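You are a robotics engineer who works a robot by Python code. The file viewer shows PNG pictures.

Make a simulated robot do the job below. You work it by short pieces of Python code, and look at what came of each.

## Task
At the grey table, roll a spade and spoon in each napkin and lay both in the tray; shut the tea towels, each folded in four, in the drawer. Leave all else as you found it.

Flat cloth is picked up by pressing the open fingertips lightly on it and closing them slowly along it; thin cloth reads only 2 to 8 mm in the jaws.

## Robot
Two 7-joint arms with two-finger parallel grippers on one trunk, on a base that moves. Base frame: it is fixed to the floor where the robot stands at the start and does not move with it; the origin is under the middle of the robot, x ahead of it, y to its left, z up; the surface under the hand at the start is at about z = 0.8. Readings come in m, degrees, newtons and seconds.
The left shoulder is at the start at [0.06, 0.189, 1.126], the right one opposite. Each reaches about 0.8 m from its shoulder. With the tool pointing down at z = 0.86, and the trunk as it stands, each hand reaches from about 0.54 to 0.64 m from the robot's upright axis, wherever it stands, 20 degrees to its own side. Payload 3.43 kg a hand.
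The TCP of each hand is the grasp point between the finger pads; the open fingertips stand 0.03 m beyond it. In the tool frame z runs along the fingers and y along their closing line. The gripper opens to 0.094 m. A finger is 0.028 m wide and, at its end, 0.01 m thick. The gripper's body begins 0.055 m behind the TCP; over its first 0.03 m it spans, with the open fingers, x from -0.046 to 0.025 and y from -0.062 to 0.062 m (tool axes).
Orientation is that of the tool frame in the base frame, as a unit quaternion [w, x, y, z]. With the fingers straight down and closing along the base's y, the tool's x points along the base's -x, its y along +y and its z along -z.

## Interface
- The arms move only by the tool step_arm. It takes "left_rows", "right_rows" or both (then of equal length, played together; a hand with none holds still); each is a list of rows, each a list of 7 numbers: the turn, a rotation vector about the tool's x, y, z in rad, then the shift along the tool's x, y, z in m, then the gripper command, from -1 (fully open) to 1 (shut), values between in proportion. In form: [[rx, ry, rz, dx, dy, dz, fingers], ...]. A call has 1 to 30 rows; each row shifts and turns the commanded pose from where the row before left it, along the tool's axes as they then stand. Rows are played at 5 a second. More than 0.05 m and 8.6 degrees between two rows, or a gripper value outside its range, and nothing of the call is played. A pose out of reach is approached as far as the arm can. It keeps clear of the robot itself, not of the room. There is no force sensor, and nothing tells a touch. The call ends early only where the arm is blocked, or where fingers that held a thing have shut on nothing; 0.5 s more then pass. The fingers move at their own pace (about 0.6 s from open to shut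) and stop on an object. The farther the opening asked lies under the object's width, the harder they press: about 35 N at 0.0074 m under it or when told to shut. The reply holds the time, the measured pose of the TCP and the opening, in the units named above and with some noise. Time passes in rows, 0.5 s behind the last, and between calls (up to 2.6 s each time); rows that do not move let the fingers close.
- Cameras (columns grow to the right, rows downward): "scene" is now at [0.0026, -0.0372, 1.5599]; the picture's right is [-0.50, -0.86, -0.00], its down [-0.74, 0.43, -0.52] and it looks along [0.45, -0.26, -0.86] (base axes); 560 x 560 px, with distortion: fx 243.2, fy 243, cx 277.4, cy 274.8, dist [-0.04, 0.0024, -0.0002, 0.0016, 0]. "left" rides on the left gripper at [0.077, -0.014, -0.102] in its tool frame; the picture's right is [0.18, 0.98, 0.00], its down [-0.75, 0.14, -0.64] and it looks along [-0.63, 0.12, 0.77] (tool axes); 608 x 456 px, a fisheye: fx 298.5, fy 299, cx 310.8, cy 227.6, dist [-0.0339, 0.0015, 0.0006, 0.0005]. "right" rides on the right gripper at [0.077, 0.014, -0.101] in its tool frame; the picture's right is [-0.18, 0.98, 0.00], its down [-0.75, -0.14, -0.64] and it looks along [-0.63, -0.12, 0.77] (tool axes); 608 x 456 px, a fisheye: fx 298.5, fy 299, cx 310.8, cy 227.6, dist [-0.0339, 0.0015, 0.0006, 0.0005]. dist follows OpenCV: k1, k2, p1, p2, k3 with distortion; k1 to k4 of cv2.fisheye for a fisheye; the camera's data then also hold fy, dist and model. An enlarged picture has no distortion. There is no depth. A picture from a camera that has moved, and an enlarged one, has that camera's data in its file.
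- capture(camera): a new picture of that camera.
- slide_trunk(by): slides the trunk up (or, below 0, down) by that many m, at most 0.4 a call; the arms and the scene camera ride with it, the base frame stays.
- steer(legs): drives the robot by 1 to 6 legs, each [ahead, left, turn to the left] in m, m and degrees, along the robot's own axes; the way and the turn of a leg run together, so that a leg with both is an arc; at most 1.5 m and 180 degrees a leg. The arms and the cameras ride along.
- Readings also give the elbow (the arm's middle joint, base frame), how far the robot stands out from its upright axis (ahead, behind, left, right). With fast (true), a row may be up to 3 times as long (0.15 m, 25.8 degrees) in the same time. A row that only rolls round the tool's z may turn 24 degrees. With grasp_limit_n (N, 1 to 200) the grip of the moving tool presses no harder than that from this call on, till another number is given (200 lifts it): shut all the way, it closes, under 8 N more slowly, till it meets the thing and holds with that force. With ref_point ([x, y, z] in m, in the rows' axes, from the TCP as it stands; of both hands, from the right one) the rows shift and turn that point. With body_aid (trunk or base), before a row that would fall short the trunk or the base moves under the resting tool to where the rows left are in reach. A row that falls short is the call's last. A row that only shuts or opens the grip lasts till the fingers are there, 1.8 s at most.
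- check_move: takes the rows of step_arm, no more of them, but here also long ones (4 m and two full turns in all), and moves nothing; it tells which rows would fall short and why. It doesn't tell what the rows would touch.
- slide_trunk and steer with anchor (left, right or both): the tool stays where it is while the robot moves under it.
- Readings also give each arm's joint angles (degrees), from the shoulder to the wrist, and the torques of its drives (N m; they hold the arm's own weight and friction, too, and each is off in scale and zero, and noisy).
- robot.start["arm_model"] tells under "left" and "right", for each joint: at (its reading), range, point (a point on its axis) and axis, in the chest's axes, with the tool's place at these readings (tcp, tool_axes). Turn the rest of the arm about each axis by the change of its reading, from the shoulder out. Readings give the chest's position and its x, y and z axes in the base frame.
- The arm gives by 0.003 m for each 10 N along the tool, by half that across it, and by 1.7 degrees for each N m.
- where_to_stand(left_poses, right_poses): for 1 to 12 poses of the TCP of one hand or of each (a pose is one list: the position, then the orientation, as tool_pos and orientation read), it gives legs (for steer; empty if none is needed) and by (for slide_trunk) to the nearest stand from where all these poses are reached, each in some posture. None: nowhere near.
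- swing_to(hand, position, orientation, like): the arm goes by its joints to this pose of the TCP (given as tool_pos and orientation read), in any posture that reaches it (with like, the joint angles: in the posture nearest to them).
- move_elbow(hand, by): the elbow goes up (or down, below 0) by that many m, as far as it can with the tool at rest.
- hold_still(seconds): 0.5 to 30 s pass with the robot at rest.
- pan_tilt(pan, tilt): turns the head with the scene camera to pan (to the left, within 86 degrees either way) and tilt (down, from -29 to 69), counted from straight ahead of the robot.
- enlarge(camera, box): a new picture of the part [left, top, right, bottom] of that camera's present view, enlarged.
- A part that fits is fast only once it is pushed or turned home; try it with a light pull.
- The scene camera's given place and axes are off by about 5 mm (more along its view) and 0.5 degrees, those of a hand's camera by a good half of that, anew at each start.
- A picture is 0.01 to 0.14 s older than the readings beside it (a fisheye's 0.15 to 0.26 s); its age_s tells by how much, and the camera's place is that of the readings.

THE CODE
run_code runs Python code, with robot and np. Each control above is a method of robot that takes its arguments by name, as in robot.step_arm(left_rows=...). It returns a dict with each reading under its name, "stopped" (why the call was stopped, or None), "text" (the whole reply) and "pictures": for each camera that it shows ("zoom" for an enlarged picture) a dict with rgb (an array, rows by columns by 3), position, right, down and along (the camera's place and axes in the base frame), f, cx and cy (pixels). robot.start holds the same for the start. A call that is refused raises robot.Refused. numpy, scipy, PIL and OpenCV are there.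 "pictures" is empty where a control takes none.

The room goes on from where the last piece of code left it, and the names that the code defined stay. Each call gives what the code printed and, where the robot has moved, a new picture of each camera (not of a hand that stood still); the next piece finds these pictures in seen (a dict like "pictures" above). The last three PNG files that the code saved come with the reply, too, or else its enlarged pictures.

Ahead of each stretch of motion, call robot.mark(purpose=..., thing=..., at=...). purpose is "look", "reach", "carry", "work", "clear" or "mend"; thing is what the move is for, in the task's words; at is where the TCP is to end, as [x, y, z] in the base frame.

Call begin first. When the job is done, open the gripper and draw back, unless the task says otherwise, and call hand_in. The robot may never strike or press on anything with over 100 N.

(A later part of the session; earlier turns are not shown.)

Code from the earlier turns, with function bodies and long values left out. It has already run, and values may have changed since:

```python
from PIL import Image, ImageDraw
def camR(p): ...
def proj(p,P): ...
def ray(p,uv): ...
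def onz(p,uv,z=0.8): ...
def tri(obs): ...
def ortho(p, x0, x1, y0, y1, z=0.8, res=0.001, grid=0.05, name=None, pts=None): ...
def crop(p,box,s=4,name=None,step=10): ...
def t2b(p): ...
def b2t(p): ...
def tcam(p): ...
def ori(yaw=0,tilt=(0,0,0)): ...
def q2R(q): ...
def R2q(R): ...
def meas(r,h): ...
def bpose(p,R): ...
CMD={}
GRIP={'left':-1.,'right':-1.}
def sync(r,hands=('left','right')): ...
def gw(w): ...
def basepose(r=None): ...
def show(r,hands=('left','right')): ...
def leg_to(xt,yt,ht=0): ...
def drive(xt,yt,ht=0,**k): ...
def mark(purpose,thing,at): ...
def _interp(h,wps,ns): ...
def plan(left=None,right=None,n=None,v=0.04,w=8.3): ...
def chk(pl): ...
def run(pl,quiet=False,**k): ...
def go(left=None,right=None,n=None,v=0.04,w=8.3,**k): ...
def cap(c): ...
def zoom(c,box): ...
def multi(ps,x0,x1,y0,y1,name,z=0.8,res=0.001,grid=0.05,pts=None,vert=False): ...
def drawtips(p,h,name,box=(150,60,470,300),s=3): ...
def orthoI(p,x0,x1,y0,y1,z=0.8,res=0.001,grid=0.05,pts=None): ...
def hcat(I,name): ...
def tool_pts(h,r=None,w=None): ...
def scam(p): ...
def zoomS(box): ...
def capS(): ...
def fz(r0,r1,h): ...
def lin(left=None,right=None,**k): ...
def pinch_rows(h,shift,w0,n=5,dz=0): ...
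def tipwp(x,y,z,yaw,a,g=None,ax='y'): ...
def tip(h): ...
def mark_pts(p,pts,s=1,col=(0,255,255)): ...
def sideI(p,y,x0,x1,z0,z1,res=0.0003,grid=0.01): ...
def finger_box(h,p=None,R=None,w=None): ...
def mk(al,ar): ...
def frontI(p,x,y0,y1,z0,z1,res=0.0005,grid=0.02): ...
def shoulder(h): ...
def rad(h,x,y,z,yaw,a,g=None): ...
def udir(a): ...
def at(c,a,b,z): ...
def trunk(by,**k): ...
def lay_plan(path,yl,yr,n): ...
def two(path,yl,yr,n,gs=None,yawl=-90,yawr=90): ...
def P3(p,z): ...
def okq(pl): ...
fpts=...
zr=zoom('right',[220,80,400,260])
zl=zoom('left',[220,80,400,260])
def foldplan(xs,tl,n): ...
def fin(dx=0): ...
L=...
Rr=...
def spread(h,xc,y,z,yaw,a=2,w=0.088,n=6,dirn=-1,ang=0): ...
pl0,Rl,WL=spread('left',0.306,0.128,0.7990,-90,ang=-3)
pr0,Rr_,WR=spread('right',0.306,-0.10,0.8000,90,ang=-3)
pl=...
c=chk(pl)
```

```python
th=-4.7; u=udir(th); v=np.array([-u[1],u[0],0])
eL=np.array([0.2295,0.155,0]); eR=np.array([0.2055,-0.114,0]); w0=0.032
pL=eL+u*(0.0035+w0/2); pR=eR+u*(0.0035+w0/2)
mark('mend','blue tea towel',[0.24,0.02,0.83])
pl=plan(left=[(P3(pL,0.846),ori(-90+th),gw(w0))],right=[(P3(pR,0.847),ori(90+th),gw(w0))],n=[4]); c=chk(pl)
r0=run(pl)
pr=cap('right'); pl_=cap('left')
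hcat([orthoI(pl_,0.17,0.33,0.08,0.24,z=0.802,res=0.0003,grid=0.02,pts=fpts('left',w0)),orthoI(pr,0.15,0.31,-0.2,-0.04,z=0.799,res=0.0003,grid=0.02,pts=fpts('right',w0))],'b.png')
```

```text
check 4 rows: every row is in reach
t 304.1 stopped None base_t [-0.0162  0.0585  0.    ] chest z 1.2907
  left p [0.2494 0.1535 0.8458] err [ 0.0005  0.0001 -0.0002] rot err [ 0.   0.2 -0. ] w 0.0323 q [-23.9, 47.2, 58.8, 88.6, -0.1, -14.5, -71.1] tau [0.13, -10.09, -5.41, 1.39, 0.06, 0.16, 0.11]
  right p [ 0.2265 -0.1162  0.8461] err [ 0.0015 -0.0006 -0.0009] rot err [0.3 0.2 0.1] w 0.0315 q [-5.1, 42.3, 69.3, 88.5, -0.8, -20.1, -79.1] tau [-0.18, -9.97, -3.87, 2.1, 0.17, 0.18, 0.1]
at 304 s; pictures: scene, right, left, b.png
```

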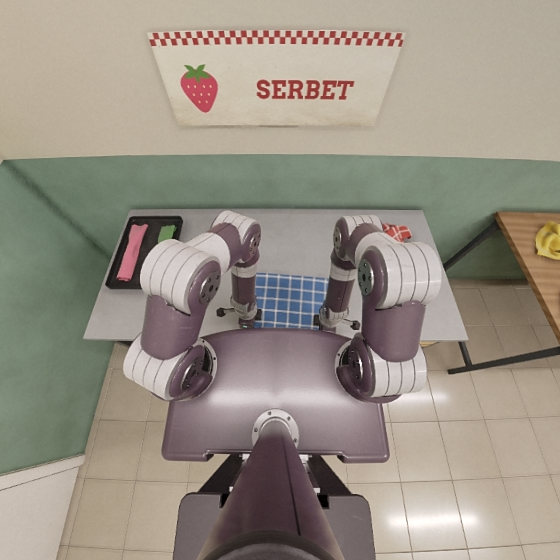

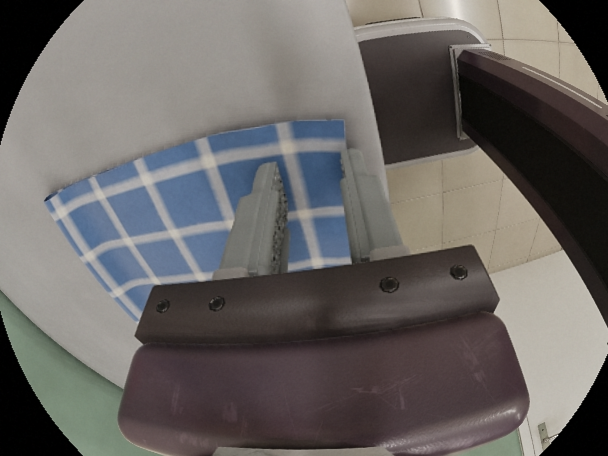

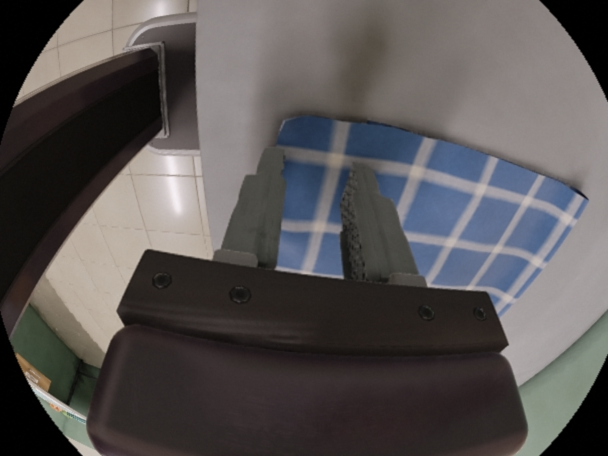

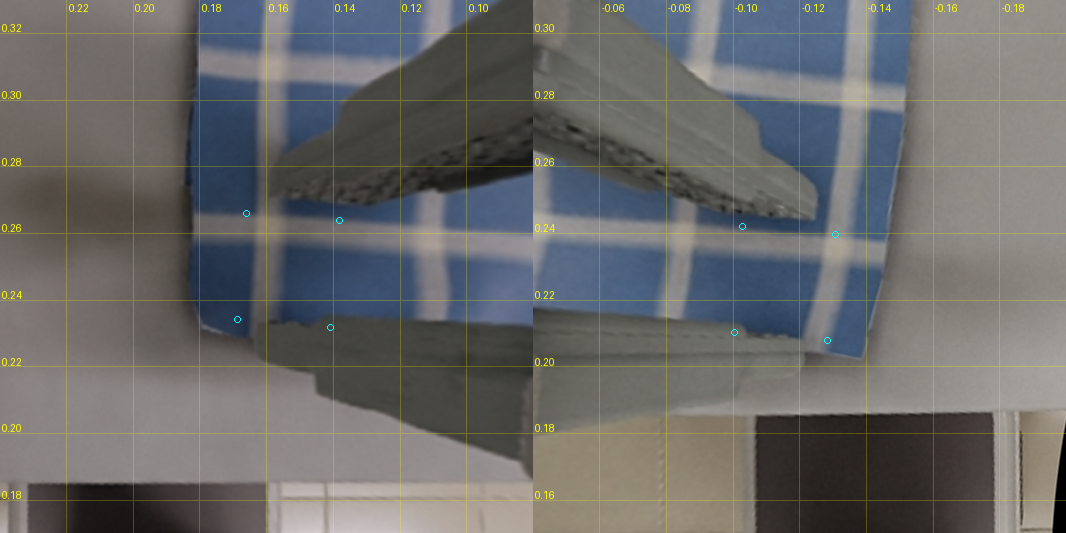

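```python
pl=plan(left=[(P3(pL-0.001*u,0.8280),None,None)],right=[(P3(pR-0.002*u,0.8290),None,None)],n=[3])
r=run(pl); print(fz(r0,r,'left'),fz(r0,r,'right'))
pl=lin(left=pinch_rows('left',0.014*u,w0,6,dz=-0.0003),right=pinch_rows('right',0.014*u,w0,6,dz=-0.0003))
r=run(pl)
zr=zoom('right',[220,80,400,260]); zl=zoom('left',[220,80,400,260])
hcat([Image.fromarray(zl['rgb']),Image.fromarray(zr['rgb'])],'a.png')
```

```text
t 305.2 stopped None base_t [-0.0162  0.0585  0.    ] chest z 1.2914
  left p [0.2488 0.1538 0.8313] err [0.0008 0.0003 0.0033] rot err [ 0.1 -0.3  0.1] w 0.0323 q [-24.2, 50.7, 58.8, 85.7, 1.1, -15.3, -71.9] tau [0.32, -7.6, -3.7, 0.98, -0.16, 0.25, 0.17]
  right p [ 0.2247 -0.1159  0.8316] err [ 0.0018 -0.0005  0.0026] rot err [0.2 0.1 0.1] w 0.0315 q [-5.3, 46.1, 69.3, 85.1, -0.5, -20.5, -79.3] tau [0.21, -4.41, -1.45, 0.37, 0.09, -0.01, 0.12]
[ 11.   16.5 -11.4] [ 30.6  35.8 -27.4]
STOPPED time: 305.9
left_tool_pos: [0.222, 0.191, 0.8315]
left_orientation: [0.0, 0.679, 0.734, 0.004]
left_gripper_width: 0.0255
left_joint angles: [-24.3, 50.3, 58.8, 86.0, 1.5, -15.4, -72.2]
left_joint torques: [0.94, -9.49, -5.0, 1.37, -0.11, 0.23, 0.16]
left_elbow: [0.2561, 0.1799, 1.3069]
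right_tool_pos: [0.2408, -0.079, 0.8325]
right_orientation: [0.001, 0.734, -0.679, -0.002]
right_gripper_width: 0.0255
right_joint angles: [-5.4, 45.6, 69.3, 85.6, -0.2, -20.3, -79.4]
right_joint torques: [1.02, -9.63, -3.54, 2.4, 0.01, 0.15, 0.16]
right_elbow: [0.3001, -0.0631, 1.304]
left joints allow a turn about the tool's z of: [100.0, -240.0]
right joints allow a turn about the tool's z of: [250.0, -90.0]
trunk travel left (down, up): [-0.864, 0.126]
robot x, y, heading: [-0.0252, 0.0552, 9.1]
stands out: [0.37, 0.25, 0.28, 0.28]
chest position: [-0.0231, 0.0509, 1.2907]
chest axes: [[0.9864, 0.1646, -0.0011], [-0.1646, 0.9864, 0.0002], [0.0012, 0.0, 1.0]]
head pan, tilt: [0.1, 62.1]
stopped in row 1 (right hand): the arm was blocked; the commanded pose is now the measured one
t 305.9 stopped stopped in row 1 (right hand): the arm was blocked; the commanded pose is now the measured one base_t [-0.0162  0.0585  0.    ] chest z 1.2907
  left p [0.2494 0.1535 0.8315] err [-0.0125  0.0011  0.0038] rot err [ 0.3 -0.4  0.1] w 0.0255 q [-24.3, 50.3, 58.8, 86.0, 1.5, -15.4, -72.2] tau [0.94, -9.49, -5.0, 1.37, -0.11, 0.23, 0.16]
  right p [ 0.2253 -0.1161  0.8325] err [-0.0116  0.0005  0.0038] rot err [0.1 0.2 0.1] w 0.0255 q [-5.4, 45.6, 69.3, 85.6, -0.2, -20.3, -79.4] tau [1.02, -9.63, -3.54, 2.4, 0.01, 0.15, 0.16]
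Traceback (most recent call last):
  File "code116", line 4, in <module>
    r=run(pl)
  File "code6", line 74, in run
    print('STOPPED',r['text']); show(r,list(pl)); sync(r,list(pl)); raise RuntimeError('stopped')
                                                                    ^^^^^^^^^^^^^^^^^^^^^^^^^^^^^
RuntimeError: stopped
at 306 s; pictures: scene, right, left
```

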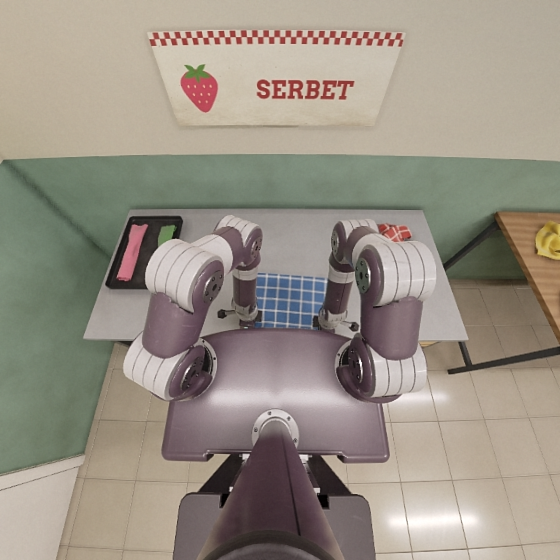

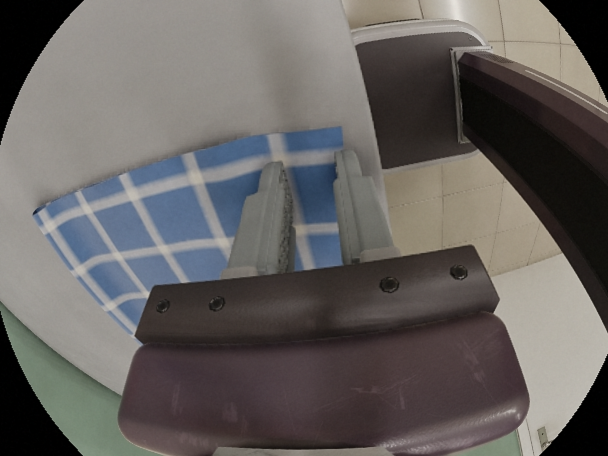

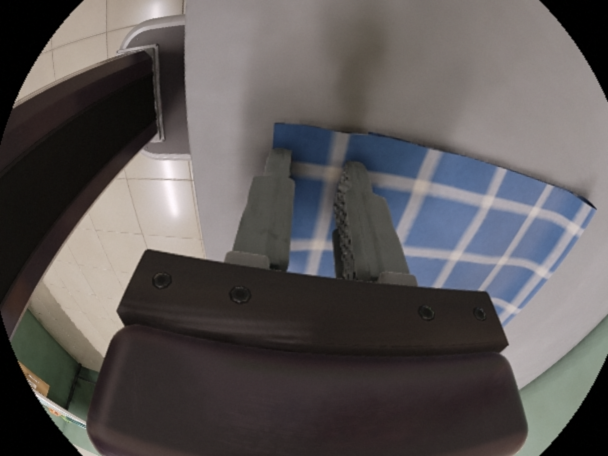

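```python
GRIP['left']=GRIP['right']=gw(0.0255)
CMD['left']=(CMD['left'][0],CMD['left'][1]); 
pl=lin(left=pinch_rows('left',0.011*u,0.0255,5,dz=-0.0009),right=pinch_rows('right',0.011*u,0.0255,5,dz=-0.0010))
r=run(pl)
zr=zoom('right',[220,80,400,260]); zl=zoom('left',[220,80,400,260])
hcat([Image.fromarray(zl['rgb']),Image.fromarray(zr['rgb'])],'a.png')
```

```text
t 307.2 stopped None base_t [-0.0162  0.0585  0.    ] chest z 1.2911
  left p [0.259  0.153  0.8315] err [-0.0014  0.0004  0.0009] rot err [0.1 0.1 0. ] w 0.0015 q [-23.5, 50.9, 57.7, 84.9, 1.9, -13.7, -73.3] tau [0.62, -9.38, -5.38, 0.46, 0.03, -0.01, 0.08]
  right p [ 0.2344 -0.1168  0.8317] err [-0.0019  0.0002  0.0002] rot err [-0.1  0.1  0.2] w 0.0015 q [-4.9, 46.1, 68.1, 84.6, -0.2, -18.5, -80.0] tau [0.74, -10.0, -4.11, 1.41, 0.19, -0.21, 0.06]
at 307 s; pictures: scene, right, left, a.png
```

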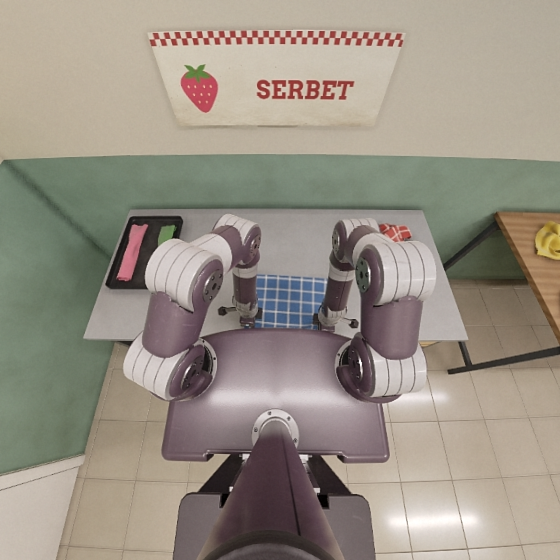

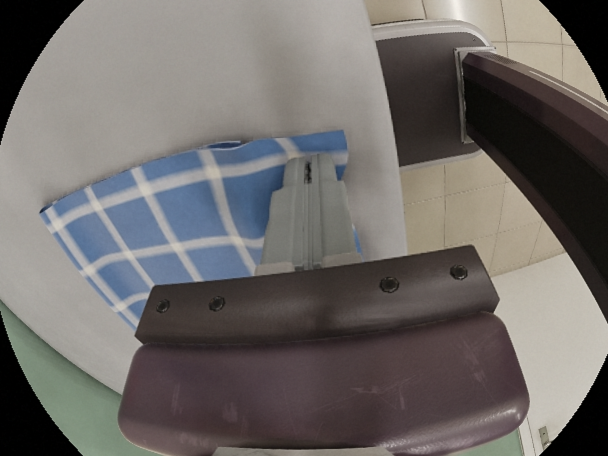

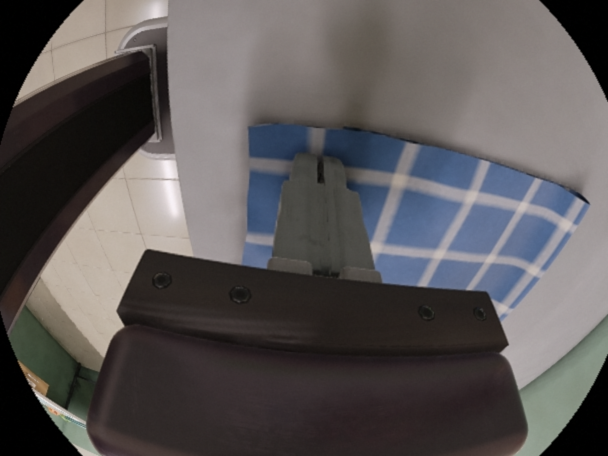

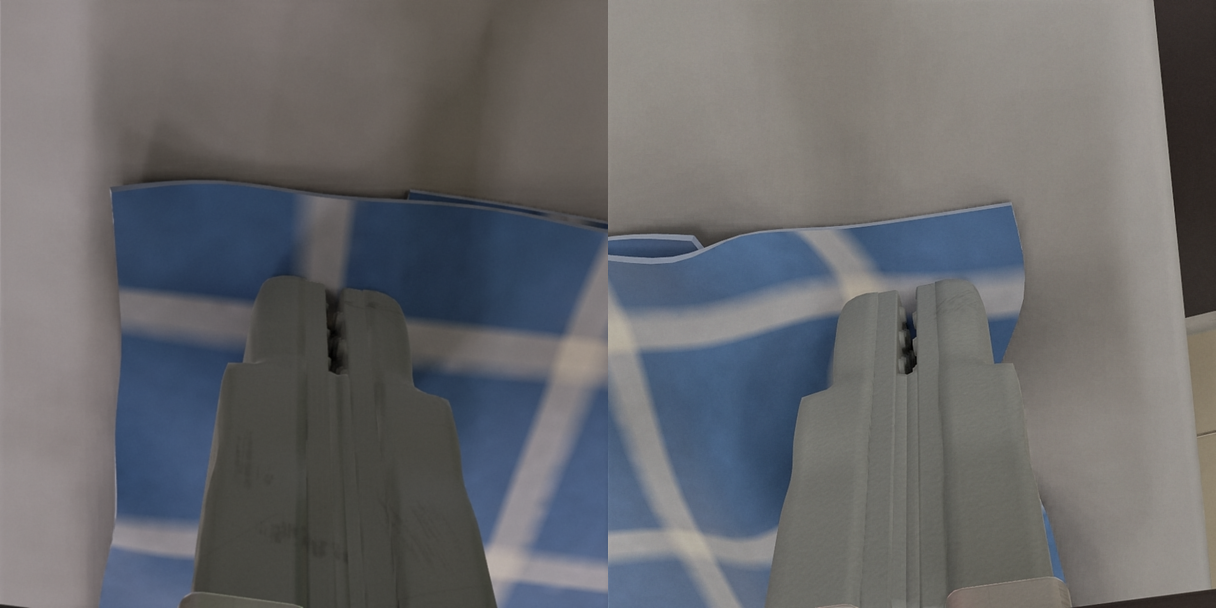

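```python
pl=plan(left=[(CMD['left'][0]+u*0.02+[0,0,0.028],None,1)],right=[(CMD['right'][0]+u*0.02+[0,0,0.028],None,1)],n=[3])
r=run(pl)
zr=zoom('right',[200,60,420,280]); zl=zoom('left',[200,60,420,280])
hcat([Image.fromarray(zl['rgb']),Image.fromarray(zr['rgb'])],'a.png')
```

```text
t 308.7 stopped None base_t [-0.0162  0.0585  0.    ] chest z 1.2911
  left p [0.2799 0.1509 0.8587] err [-0.0004 -0.      0.0001] rot err [0. 0. 0.] w 0.0 q [-22.0, 45.8, 55.6, 88.1, 2.3, -9.7, -75.3] tau [0.62, -10.01, -5.89, 0.5, -0.03, 0.08, 0.1]
  right p [ 0.2555 -0.1183  0.8585] err [-0.0007  0.0003 -0.001 ] rot err [0.1 0.1 0.2] w 0.0 q [-4.0, 40.3, 65.8, 88.5, -0.3, -14.5, -80.8] tau [0.51, -10.08, -4.69, 1.52, 0.08, 0.07, 0.14]
at 309 s; pictures: scene, right, left, a.png
```

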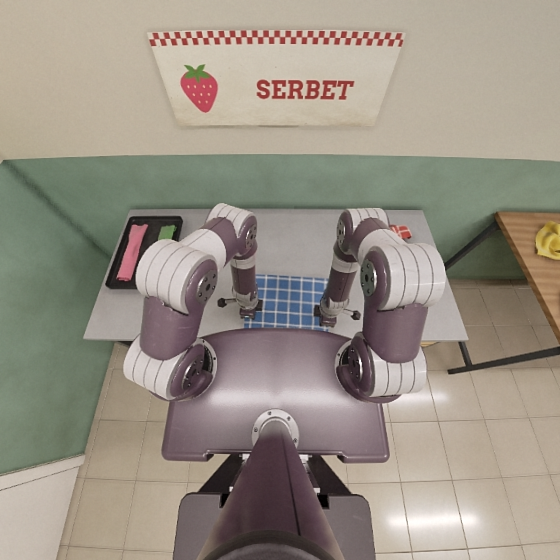

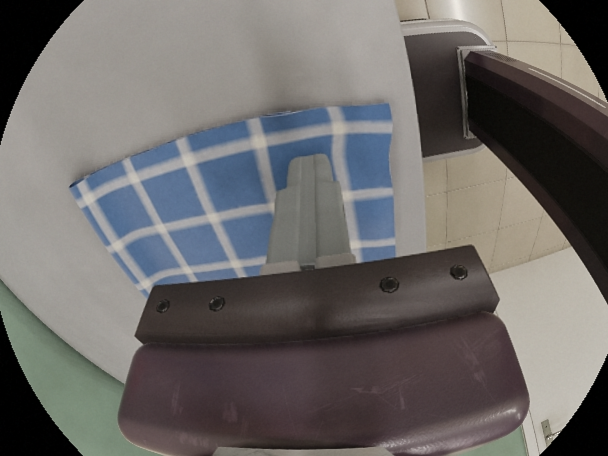

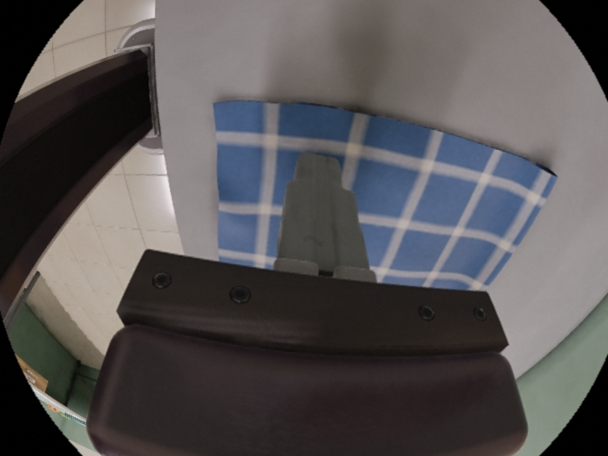

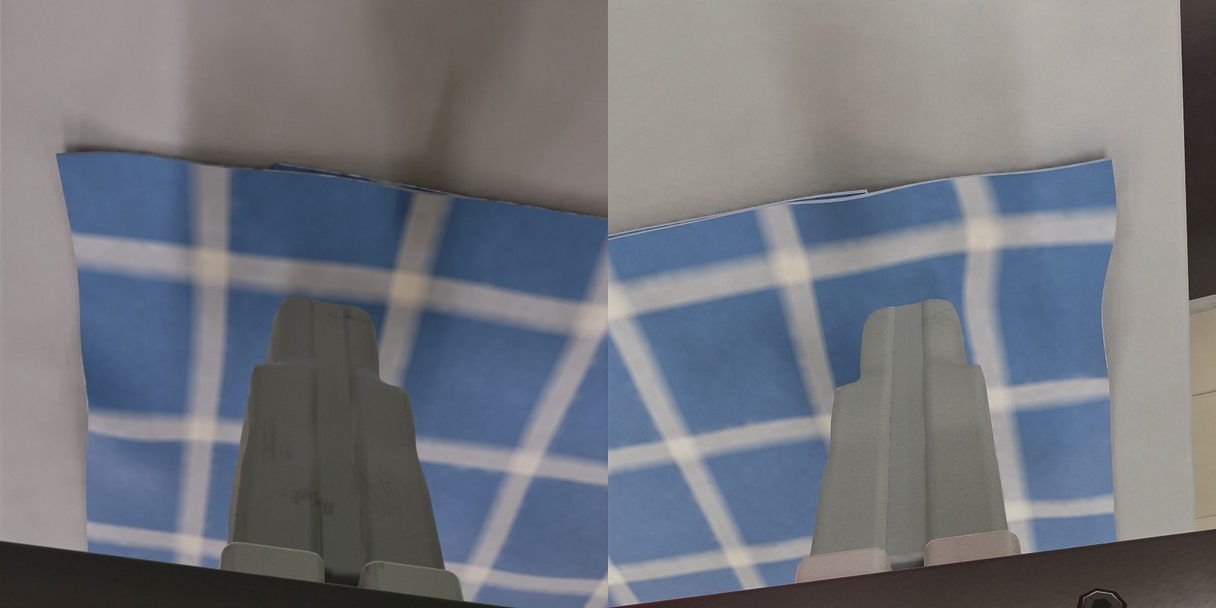

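```python
pr=cap('right'); pl_=cap('left')
hcat([orthoI(pl_,0.17,0.33,0.08,0.24,z=0.804,res=0.0003,grid=0.02),orthoI(pr,0.15,0.31,-0.2,-0.04,z=0.802,res=0.0003,grid=0.02)],'b.png')
zs=zoomS([225,290,335,340]); Image.fromarray(zs['rgb']).save('a.png')
```

```text
at 309 s; pictures: b.png, a.png
```

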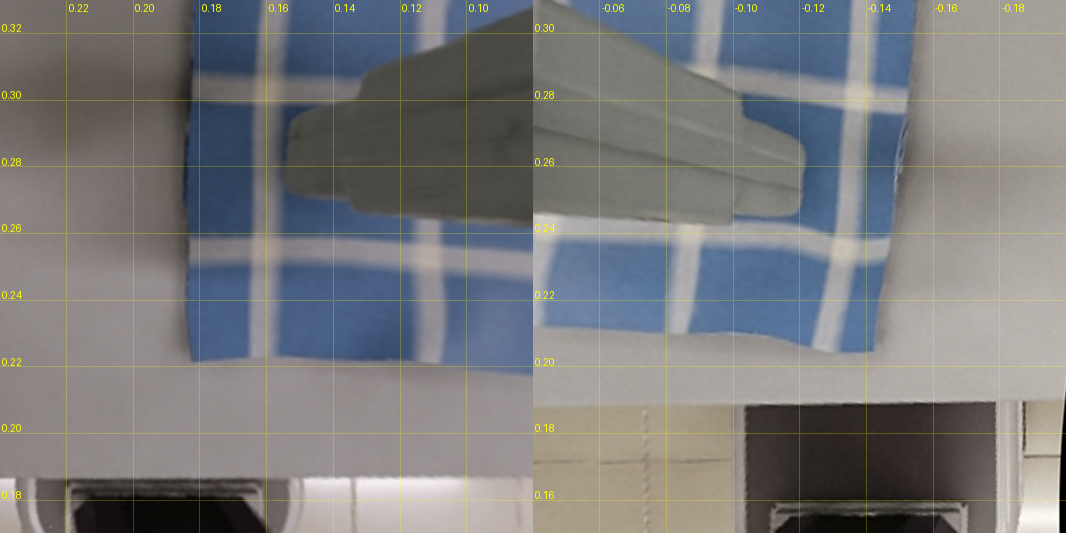

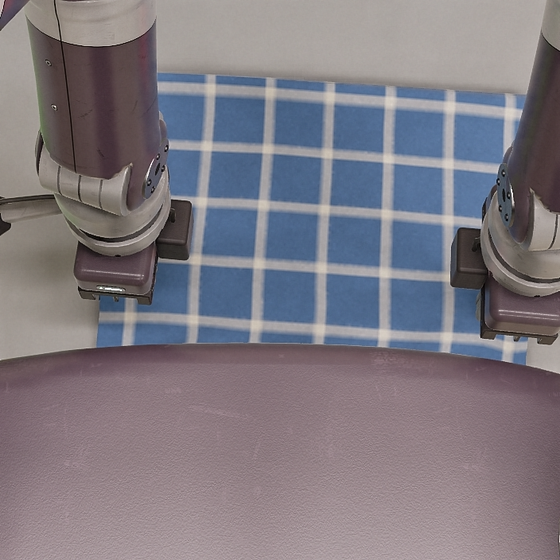

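```python
w0=0.041
eL=np.array([0.2215,0.161,0]); eR=np.array([0.2055,-0.121,0])
uL=udir(-2); uR=udir(-6)
pL=eL+uL*(w0/2-0.0035); pR=eR+uR*(w0/2-0.004)
pl=plan(left=[tipwp(pL[0],pL[1],0.815,-92,-2,gw(w0)),tipwp(pL[0],pL[1],0.7998,-92,-2,gw(w0))],right=[tipwp(pR[0],pR[1],0.816,84,-2,gw(w0)),tipwp(pR[0],pR[1],0.8006,84,-2,gw(w0))],n=[3,3]); c=chk(pl)
r=run(pl)
zr=zoom('right',[220,80,400,260]); zl=zoom('left',[220,80,400,260])
hcat([Image.fromarray(zl['rgb']),Image.fromarray(zr['rgb'])],'a.png')
```

```text
check 6 rows: every row is in reach
t 310.2 stopped None base_t [-0.0162  0.0585  0.    ] chest z 1.2912
  left p [0.2373 0.16   0.8306] err [-0.0002 -0.0004  0.0008] rot err [ 0.  -0.   0.1] w 0.041 q [-24.5, 49.9, 61.5, 87.1, 2.5, -20.3, -70.2] tau [0.06, -9.55, -4.48, 1.57, -0.03, -0.06, 0.09]
  right p [ 0.2196 -0.1226  0.8312] err [-0.0013  0.0002  0.0006] rot err [-0.   0.1 -0.2] w 0.041 q [-3.7, 45.6, 71.2, 85.8, 0.3, -24.7, -80.0] tau [-0.21, -8.11, -2.91, 1.9, 0.0, 0.16, 0.17]
at 310 s; pictures: scene, right, left, a.png
```

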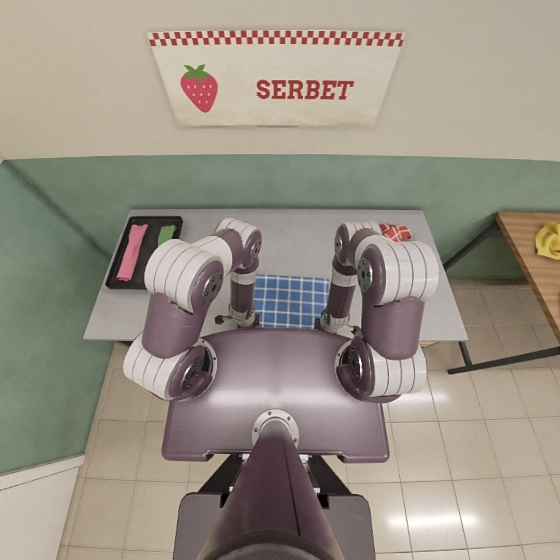

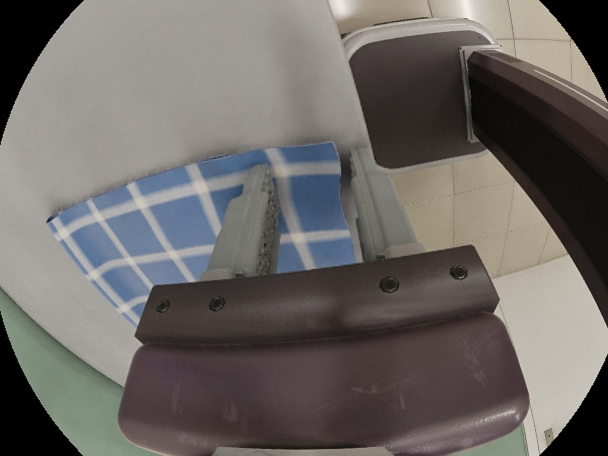

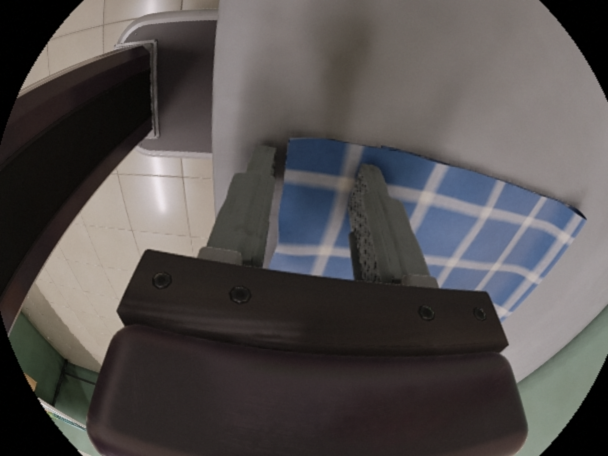

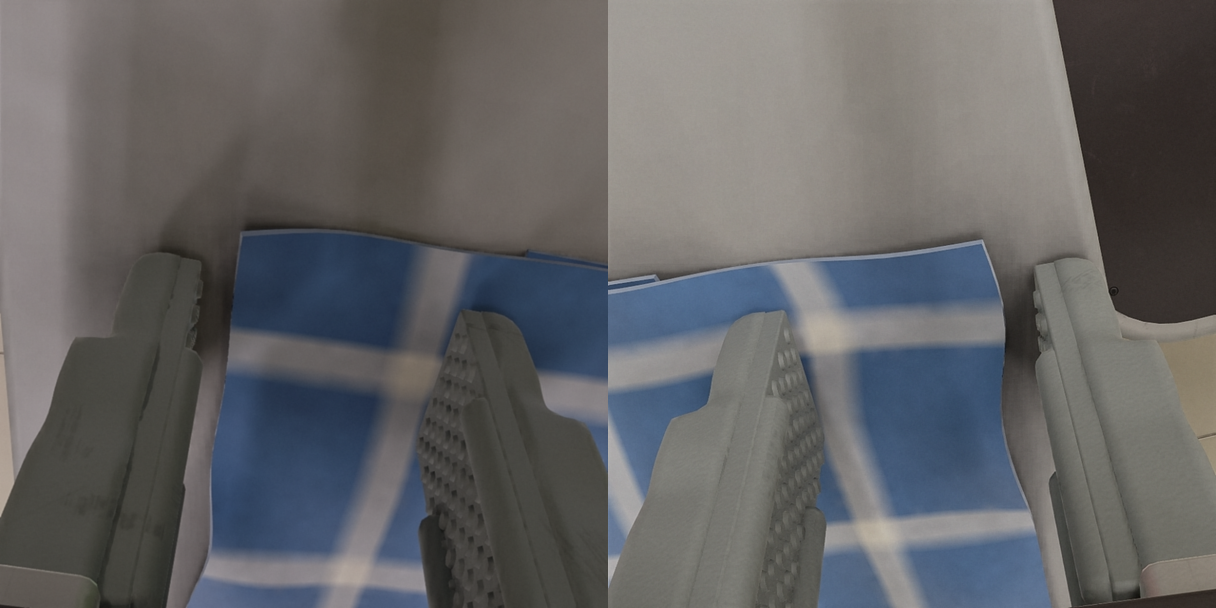

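```python
pl=lin(left=pinch_rows('left',0.018*uL+[0,0,-0.0004],w0,7,dz=-0.0009),right=pinch_rows('right',0.018*uR+[0,0,-0.0004],w0,7,dz=-0.0003))
r=run(pl)
zr=zoom('right',[220,80,400,260]); zl=zoom('left',[220,80,400,260])
hcat([Image.fromarray(zl['rgb']),Image.fromarray(zr['rgb'])],'a.png')
```

```text
t 312.0 stopped None base_t [-0.0162  0.0585  0.    ] chest z 1.291
  left p [0.2542 0.1594 0.8311] err [-0.0012 -0.0004  0.0026] rot err [0.1 0.  0.2] w 0.0027 q [-22.8, 50.4, 59.4, 85.7, 3.0, -17.2, -72.3] tau [0.91, -8.6, -4.89, 1.09, -0.03, 0.09, 0.2]
  right p [ 0.2374 -0.1237  0.8314] err [-0.0013  0.0009  0.0015] rot err [-0.  -0.2 -0. ] w 0.0019 q [-2.9, 45.9, 69.2, 84.6, 0.3, -21.9, -81.0] tau [1.16, -8.86, -3.47, 1.42, 0.1, -0.14, 0.19]
at 312 s; pictures: scene, right, left, a.png
```

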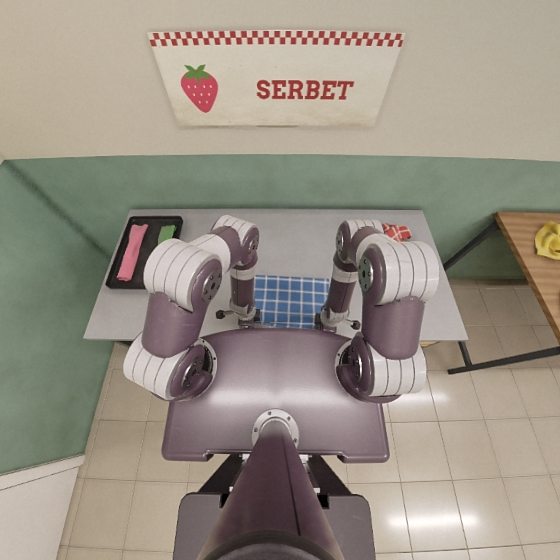

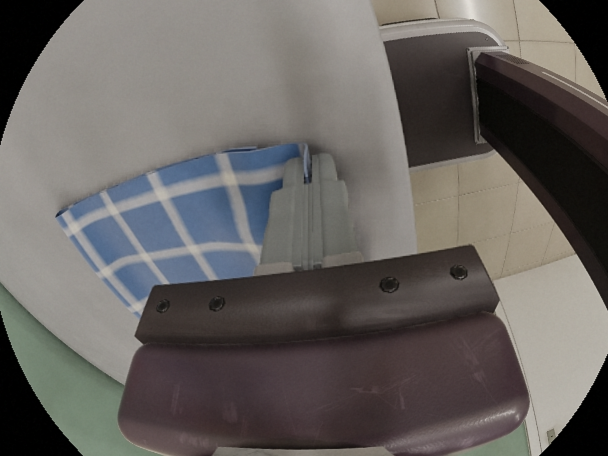

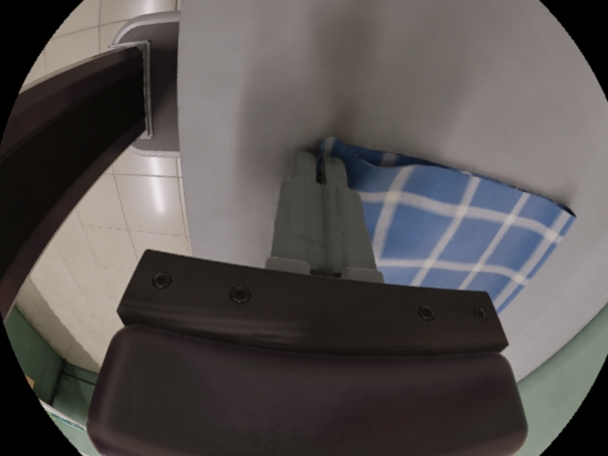

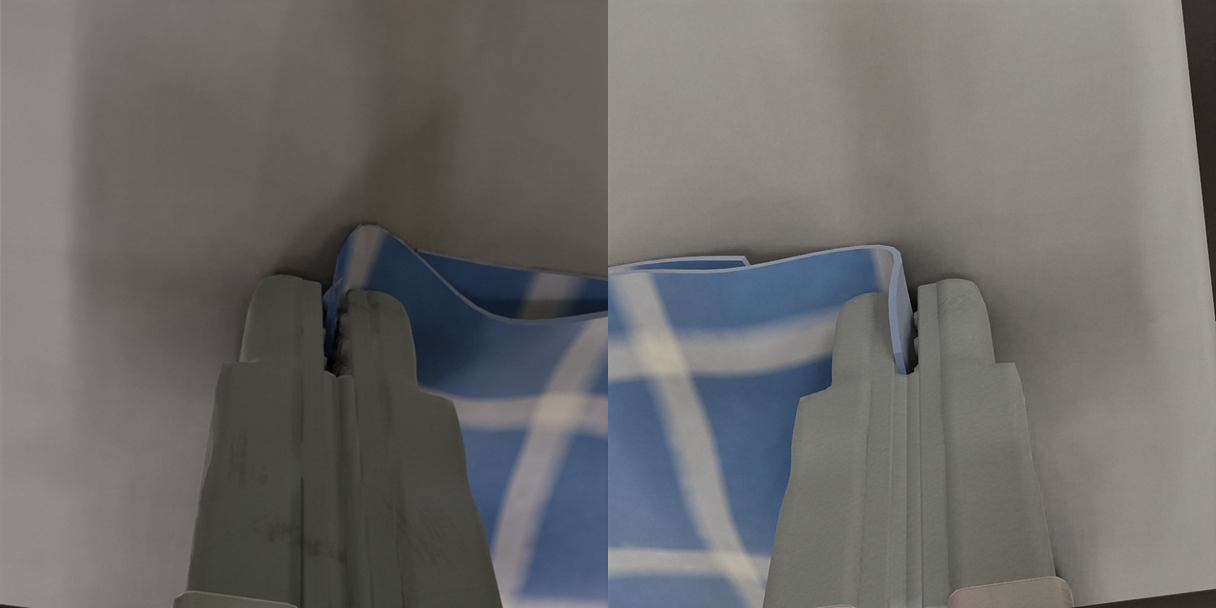

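```python
tL=tip('left'); tR=tip('right'); print(tL,tR)
u=udir(-4.2)
S=[(0.10,0.103,-4),(0.205,0.20,-10),(0.247,0.188,-12),(0.155,0.108,-20),(0.078,0.033,-28),(0.054,0.011,-30)]
L=[tipwp(tL[0]+s*u[0],tL[1]+s*u[1]-0.001,0.8005+h,-94,a,1) for s,h,a in S]
Rr=[tipwp(tR[0]+s*u[0],tR[1]+s*u[1]+0.001,0.8015+h,86,a,1) for s,h,a in S]
pl=plan(left=L,right=Rr,n=[4,4,3,4,4,2]); c=chk(pl)
if 'every row' in c['text']:
    r=run(pl)
    pr=cap('right'); pl_=cap('left')
    hcat([orthoI(pl_,0.2,0.55,0.0,0.27,z=0.802,res=0.0006),orthoI(pr,0.2,0.55,-0.23,0.04,z=0.799,res=0.0006)],'b.png')
    zr=zoom('right',[200,60,420,280]); zl=zoom('left',[200,60,420,280])
    hcat([Image.fromarray(zl['rgb']),Image.fromarray(zr['rgb'])],'a.png')
```

```text
[0.2565 0.1598 0.7985] [ 0.2398 -0.1246  0.7999]
check 21 rows: left hand would fall short: row 6, 7, 8, 9, 10, 19 (row 6: the arm can't take that pose from this posture; short by 0.025 m and 1.0 degrees; another posture of the arm reaches the last pose; with body_aid the robot looks for a place from which the rows are in reach)
at 315 s; pictures: scene
```

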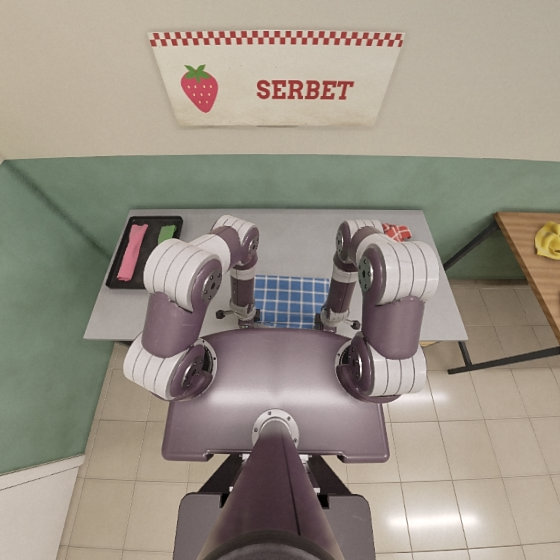

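```python
def relay(S,n):
    L=[rad('left',tL[0]+s*u[0],tL[1]+s*u[1]-0.001,0.8005+h,-94,a,1) for s,h,a in S]
    Rr=[rad('right',tR[0]+s*u[0],tR[1]+s*u[1]+0.001,0.8015+h,86,a,1) for s,h,a in S]
    return plan(left=L,right=Rr,n=n)
S=[(0.10,0.103,0),(0.205,0.20,-5),(0.247,0.188,-8),(0.155,0.108,-16),(0.078,0.033,-26),(0.054,0.011,-30)]
pl=relay(S,[4,4,3,4,4,2]); c=chk(pl)
if 'every row' in c['text']:
    r=run(pl)
    pr=cap('right'); pl_=cap('left')
    hcat([orthoI(pl_,0.2,0.55,0.0,0.27,z=0.802,res=0.0006),orthoI(pr,0.2,0.55,-0.23,0.04,z=0.799,res=0.0006)],'b.png')
    zr=zoom('right',[200,60,420,280]); zl=zoom('left',[200,60,420,280])
    hcat([Image.fromarray(zl['rgb']),Image.fromarray(zr['rgb'])],'a.png')
```

```text
check 21 rows: every row is in reach
t 322.6 stopped None base_t [-0.0161  0.0585  0.    ] chest z 1.289
  left p [0.2963 0.1593 0.8374] err [ 0.0002 -0.0002 -0.0001] rot err [-0.2 -0.  -0.1] w 0.0027 q [-18.5, 39.5, 89.3, 66.8, -0.4, -45.9, -75.6] tau [0.38, -7.91, -4.36, 0.92, -0.04, -0.66, 0.13]
  right p [ 0.2781 -0.1274  0.8382] err [-0.0006  0.0005 -0.0003] rot err [-0.   0.2  0.1] w 0.0019 q [-1.5, 52.0, 72.8, 85.3, 0.2, -60.0, -84.3] tau [-0.06, -10.01, -2.29, 2.4, 0.16, -0.54, 0.13]
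at 323 s; pictures: scene, right, left, b.png, a.png
```

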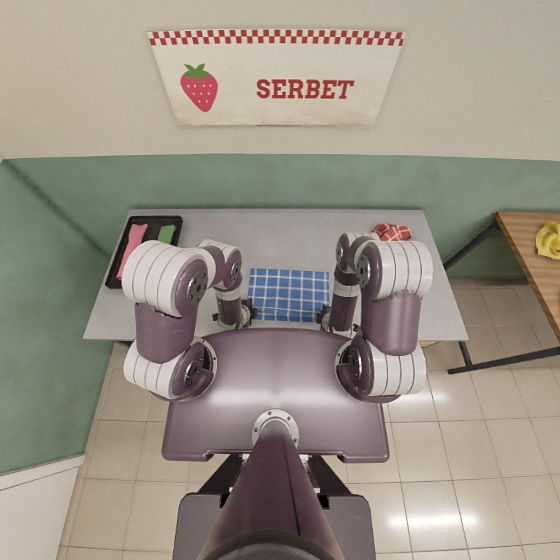

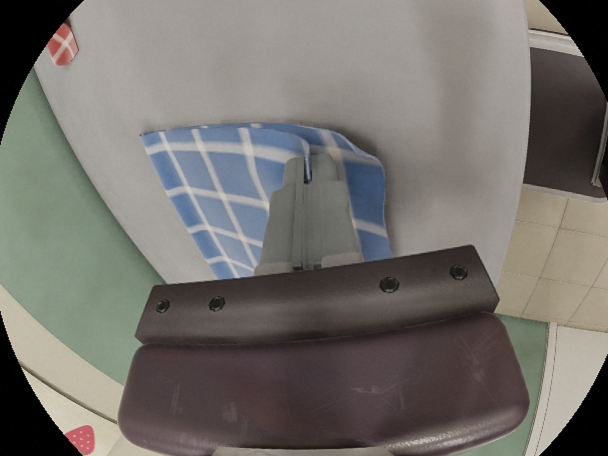

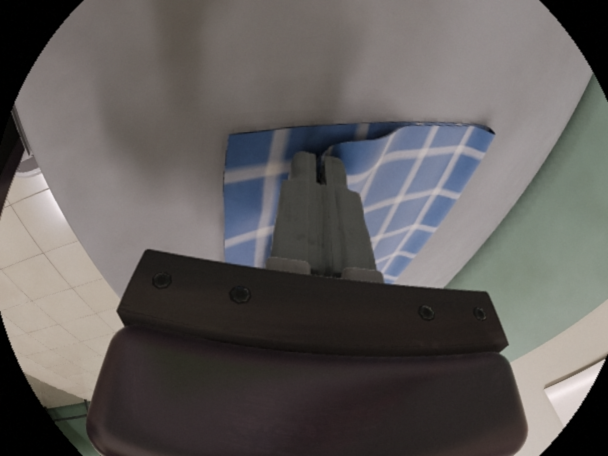

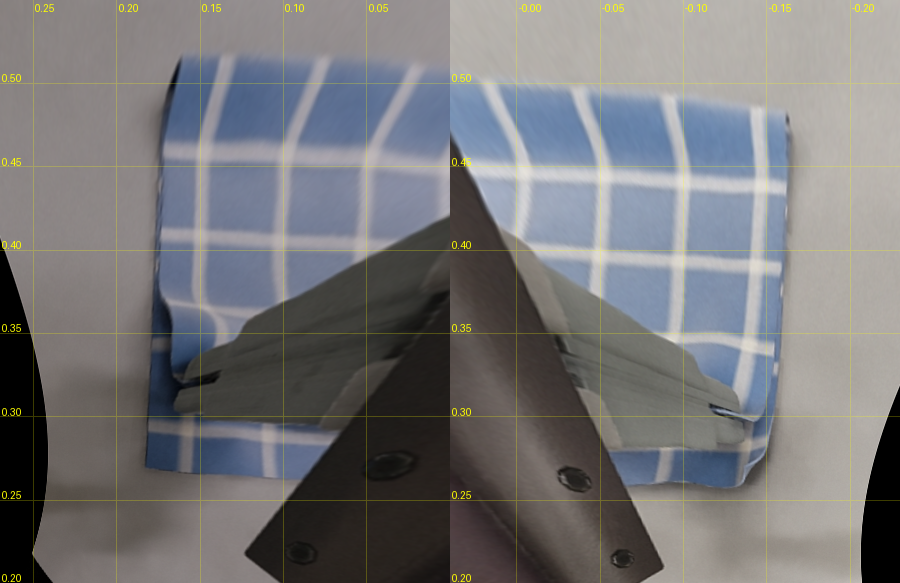

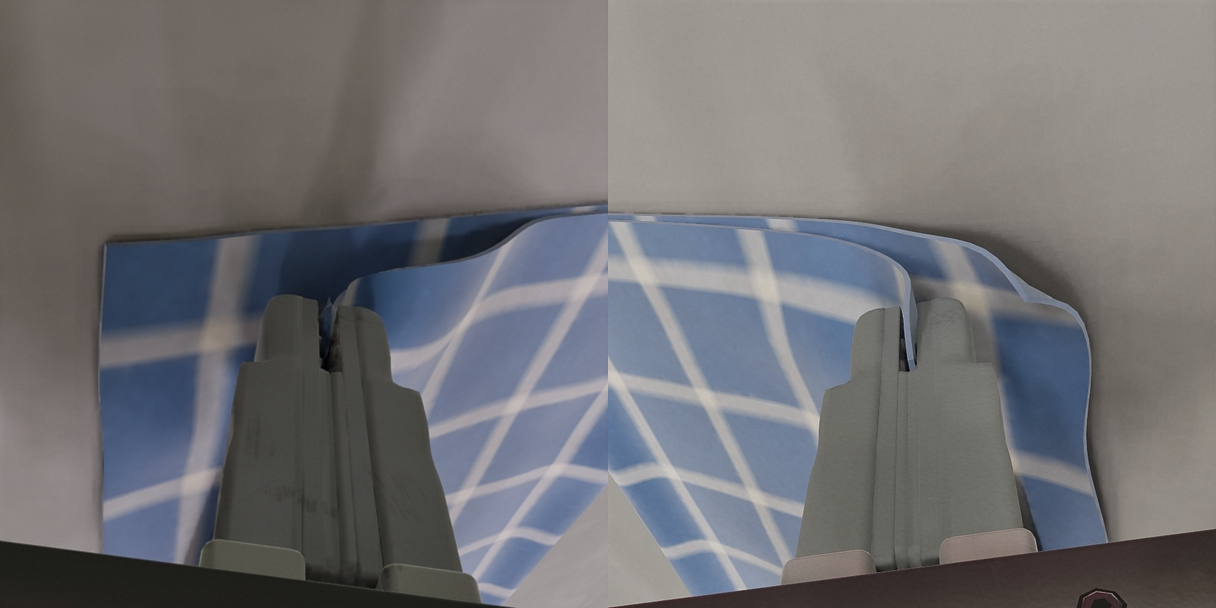

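```python
mark('clear','blue tea towel',[0.27,0.02,0.93])
def rel(h):
    p,R=CMD[h]; return [(p+[-0.002,0,0.004],R,gw(0.018)),(p+[-0.028,0,0.014],R,gw(0.02)),(p+[-0.04,0,0.04],R,gw(0.02))]
L=rel('left')+[rad('left',0.28,0.16,0.92,-92,-12,gw(0.03))]; Rr=rel('right')+[rad('right',0.28,-0.14,0.92,88,-12,gw(0.03))]
pl=plan(left=L,right=Rr,n=[2,2,1,3]); c=chk(pl)
if 'every row' in c['text']:
    r=run(pl)
    zs=zoomS([220,245,340,345]); orthoI(zs,0.2,0.55,-0.2,0.25,z=0.80,res=0.0006).save('a.png')
    pr=cap('right'); pl_=cap('left')
    hcat([orthoI(pl_,0.2,0.55,0.0,0.27,z=0.802,res=0.0006),orthoI(pr,0.2,0.55,-0.23,0.04,z=0.799,res=0.0006)],'b.png')
```

```text
check 8 rows: right hand would fall short: row 6, 7, 8 (row 6: the arm would meet the robot's body; short by 0.029 m and 6.0 degrees; another posture of the arm reaches the last pose; with body_aid the robot looks for a place from which the rows are in reach)
at 323 s; pictures: scene
```

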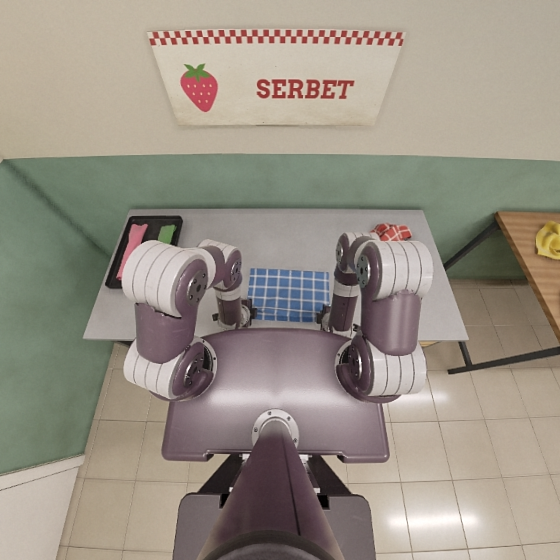

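```python
def rel(h,yaw):
    p,R=CMD[h]; t=tip(h)
    return [(p+[-0.002,0,0.004],R,gw(0.018)),rad(h,t[0]-0.03,t[1],t[2]+0.012,yaw,-24,gw(0.02)),rad(h,t[0]-0.045,t[1],t[2]+0.03,yaw,-14,gw(0.02)),rad(h,t[0]-0.03,t[1],0.91,yaw,0,gw(0.03))]
pl=plan(left=rel('left',-94),right=rel('right',86),n=[2,2,2,3]); c=chk(pl)
if 'every row' in c['text']:
    r=run(pl)
    zs=zoomS([220,245,340,345]); orthoI(zs,0.2,0.55,-0.2,0.25,z=0.80,res=0.0006).save('a.png')
    pr=cap('right'); pl_=cap('left')
    hcat([orthoI(pl_,0.2,0.55,0.0,0.27,z=0.802,res=0.0006),orthoI(pr,0.2,0.55,-0.23,0.04,z=0.799,res=0.0006)],'b.png')
```

```text
check 9 rows: every row is in reach
t 325.3 stopped None base_t [-0.0162  0.0585  0.    ] chest z 1.2927
  left p [0.2802 0.1547 0.9403] err [-0.0001 -0.0001  0.0003] rot err [ 0.   0.  -0.2] w 0.03 q [-20.9, 20.0, 66.9, 92.5, -4.9, 0.6, -68.6] tau [0.6, -8.04, -7.5, -0.65, -0.03, 0.0, 0.12]
  right p [ 0.2627 -0.128   0.9388] err [-0.001  -0.0004 -0.0012] rot err [0.1 0.2 0. ] w 0.03 q [-1.3, 29.5, 53.5, 109.2, -0.4, -12.0, -84.0] tau [0.26, -9.77, -5.37, 1.21, 0.09, 0.02, 0.14]
at 325 s; pictures: scene, right, left, a.png, b.png
```

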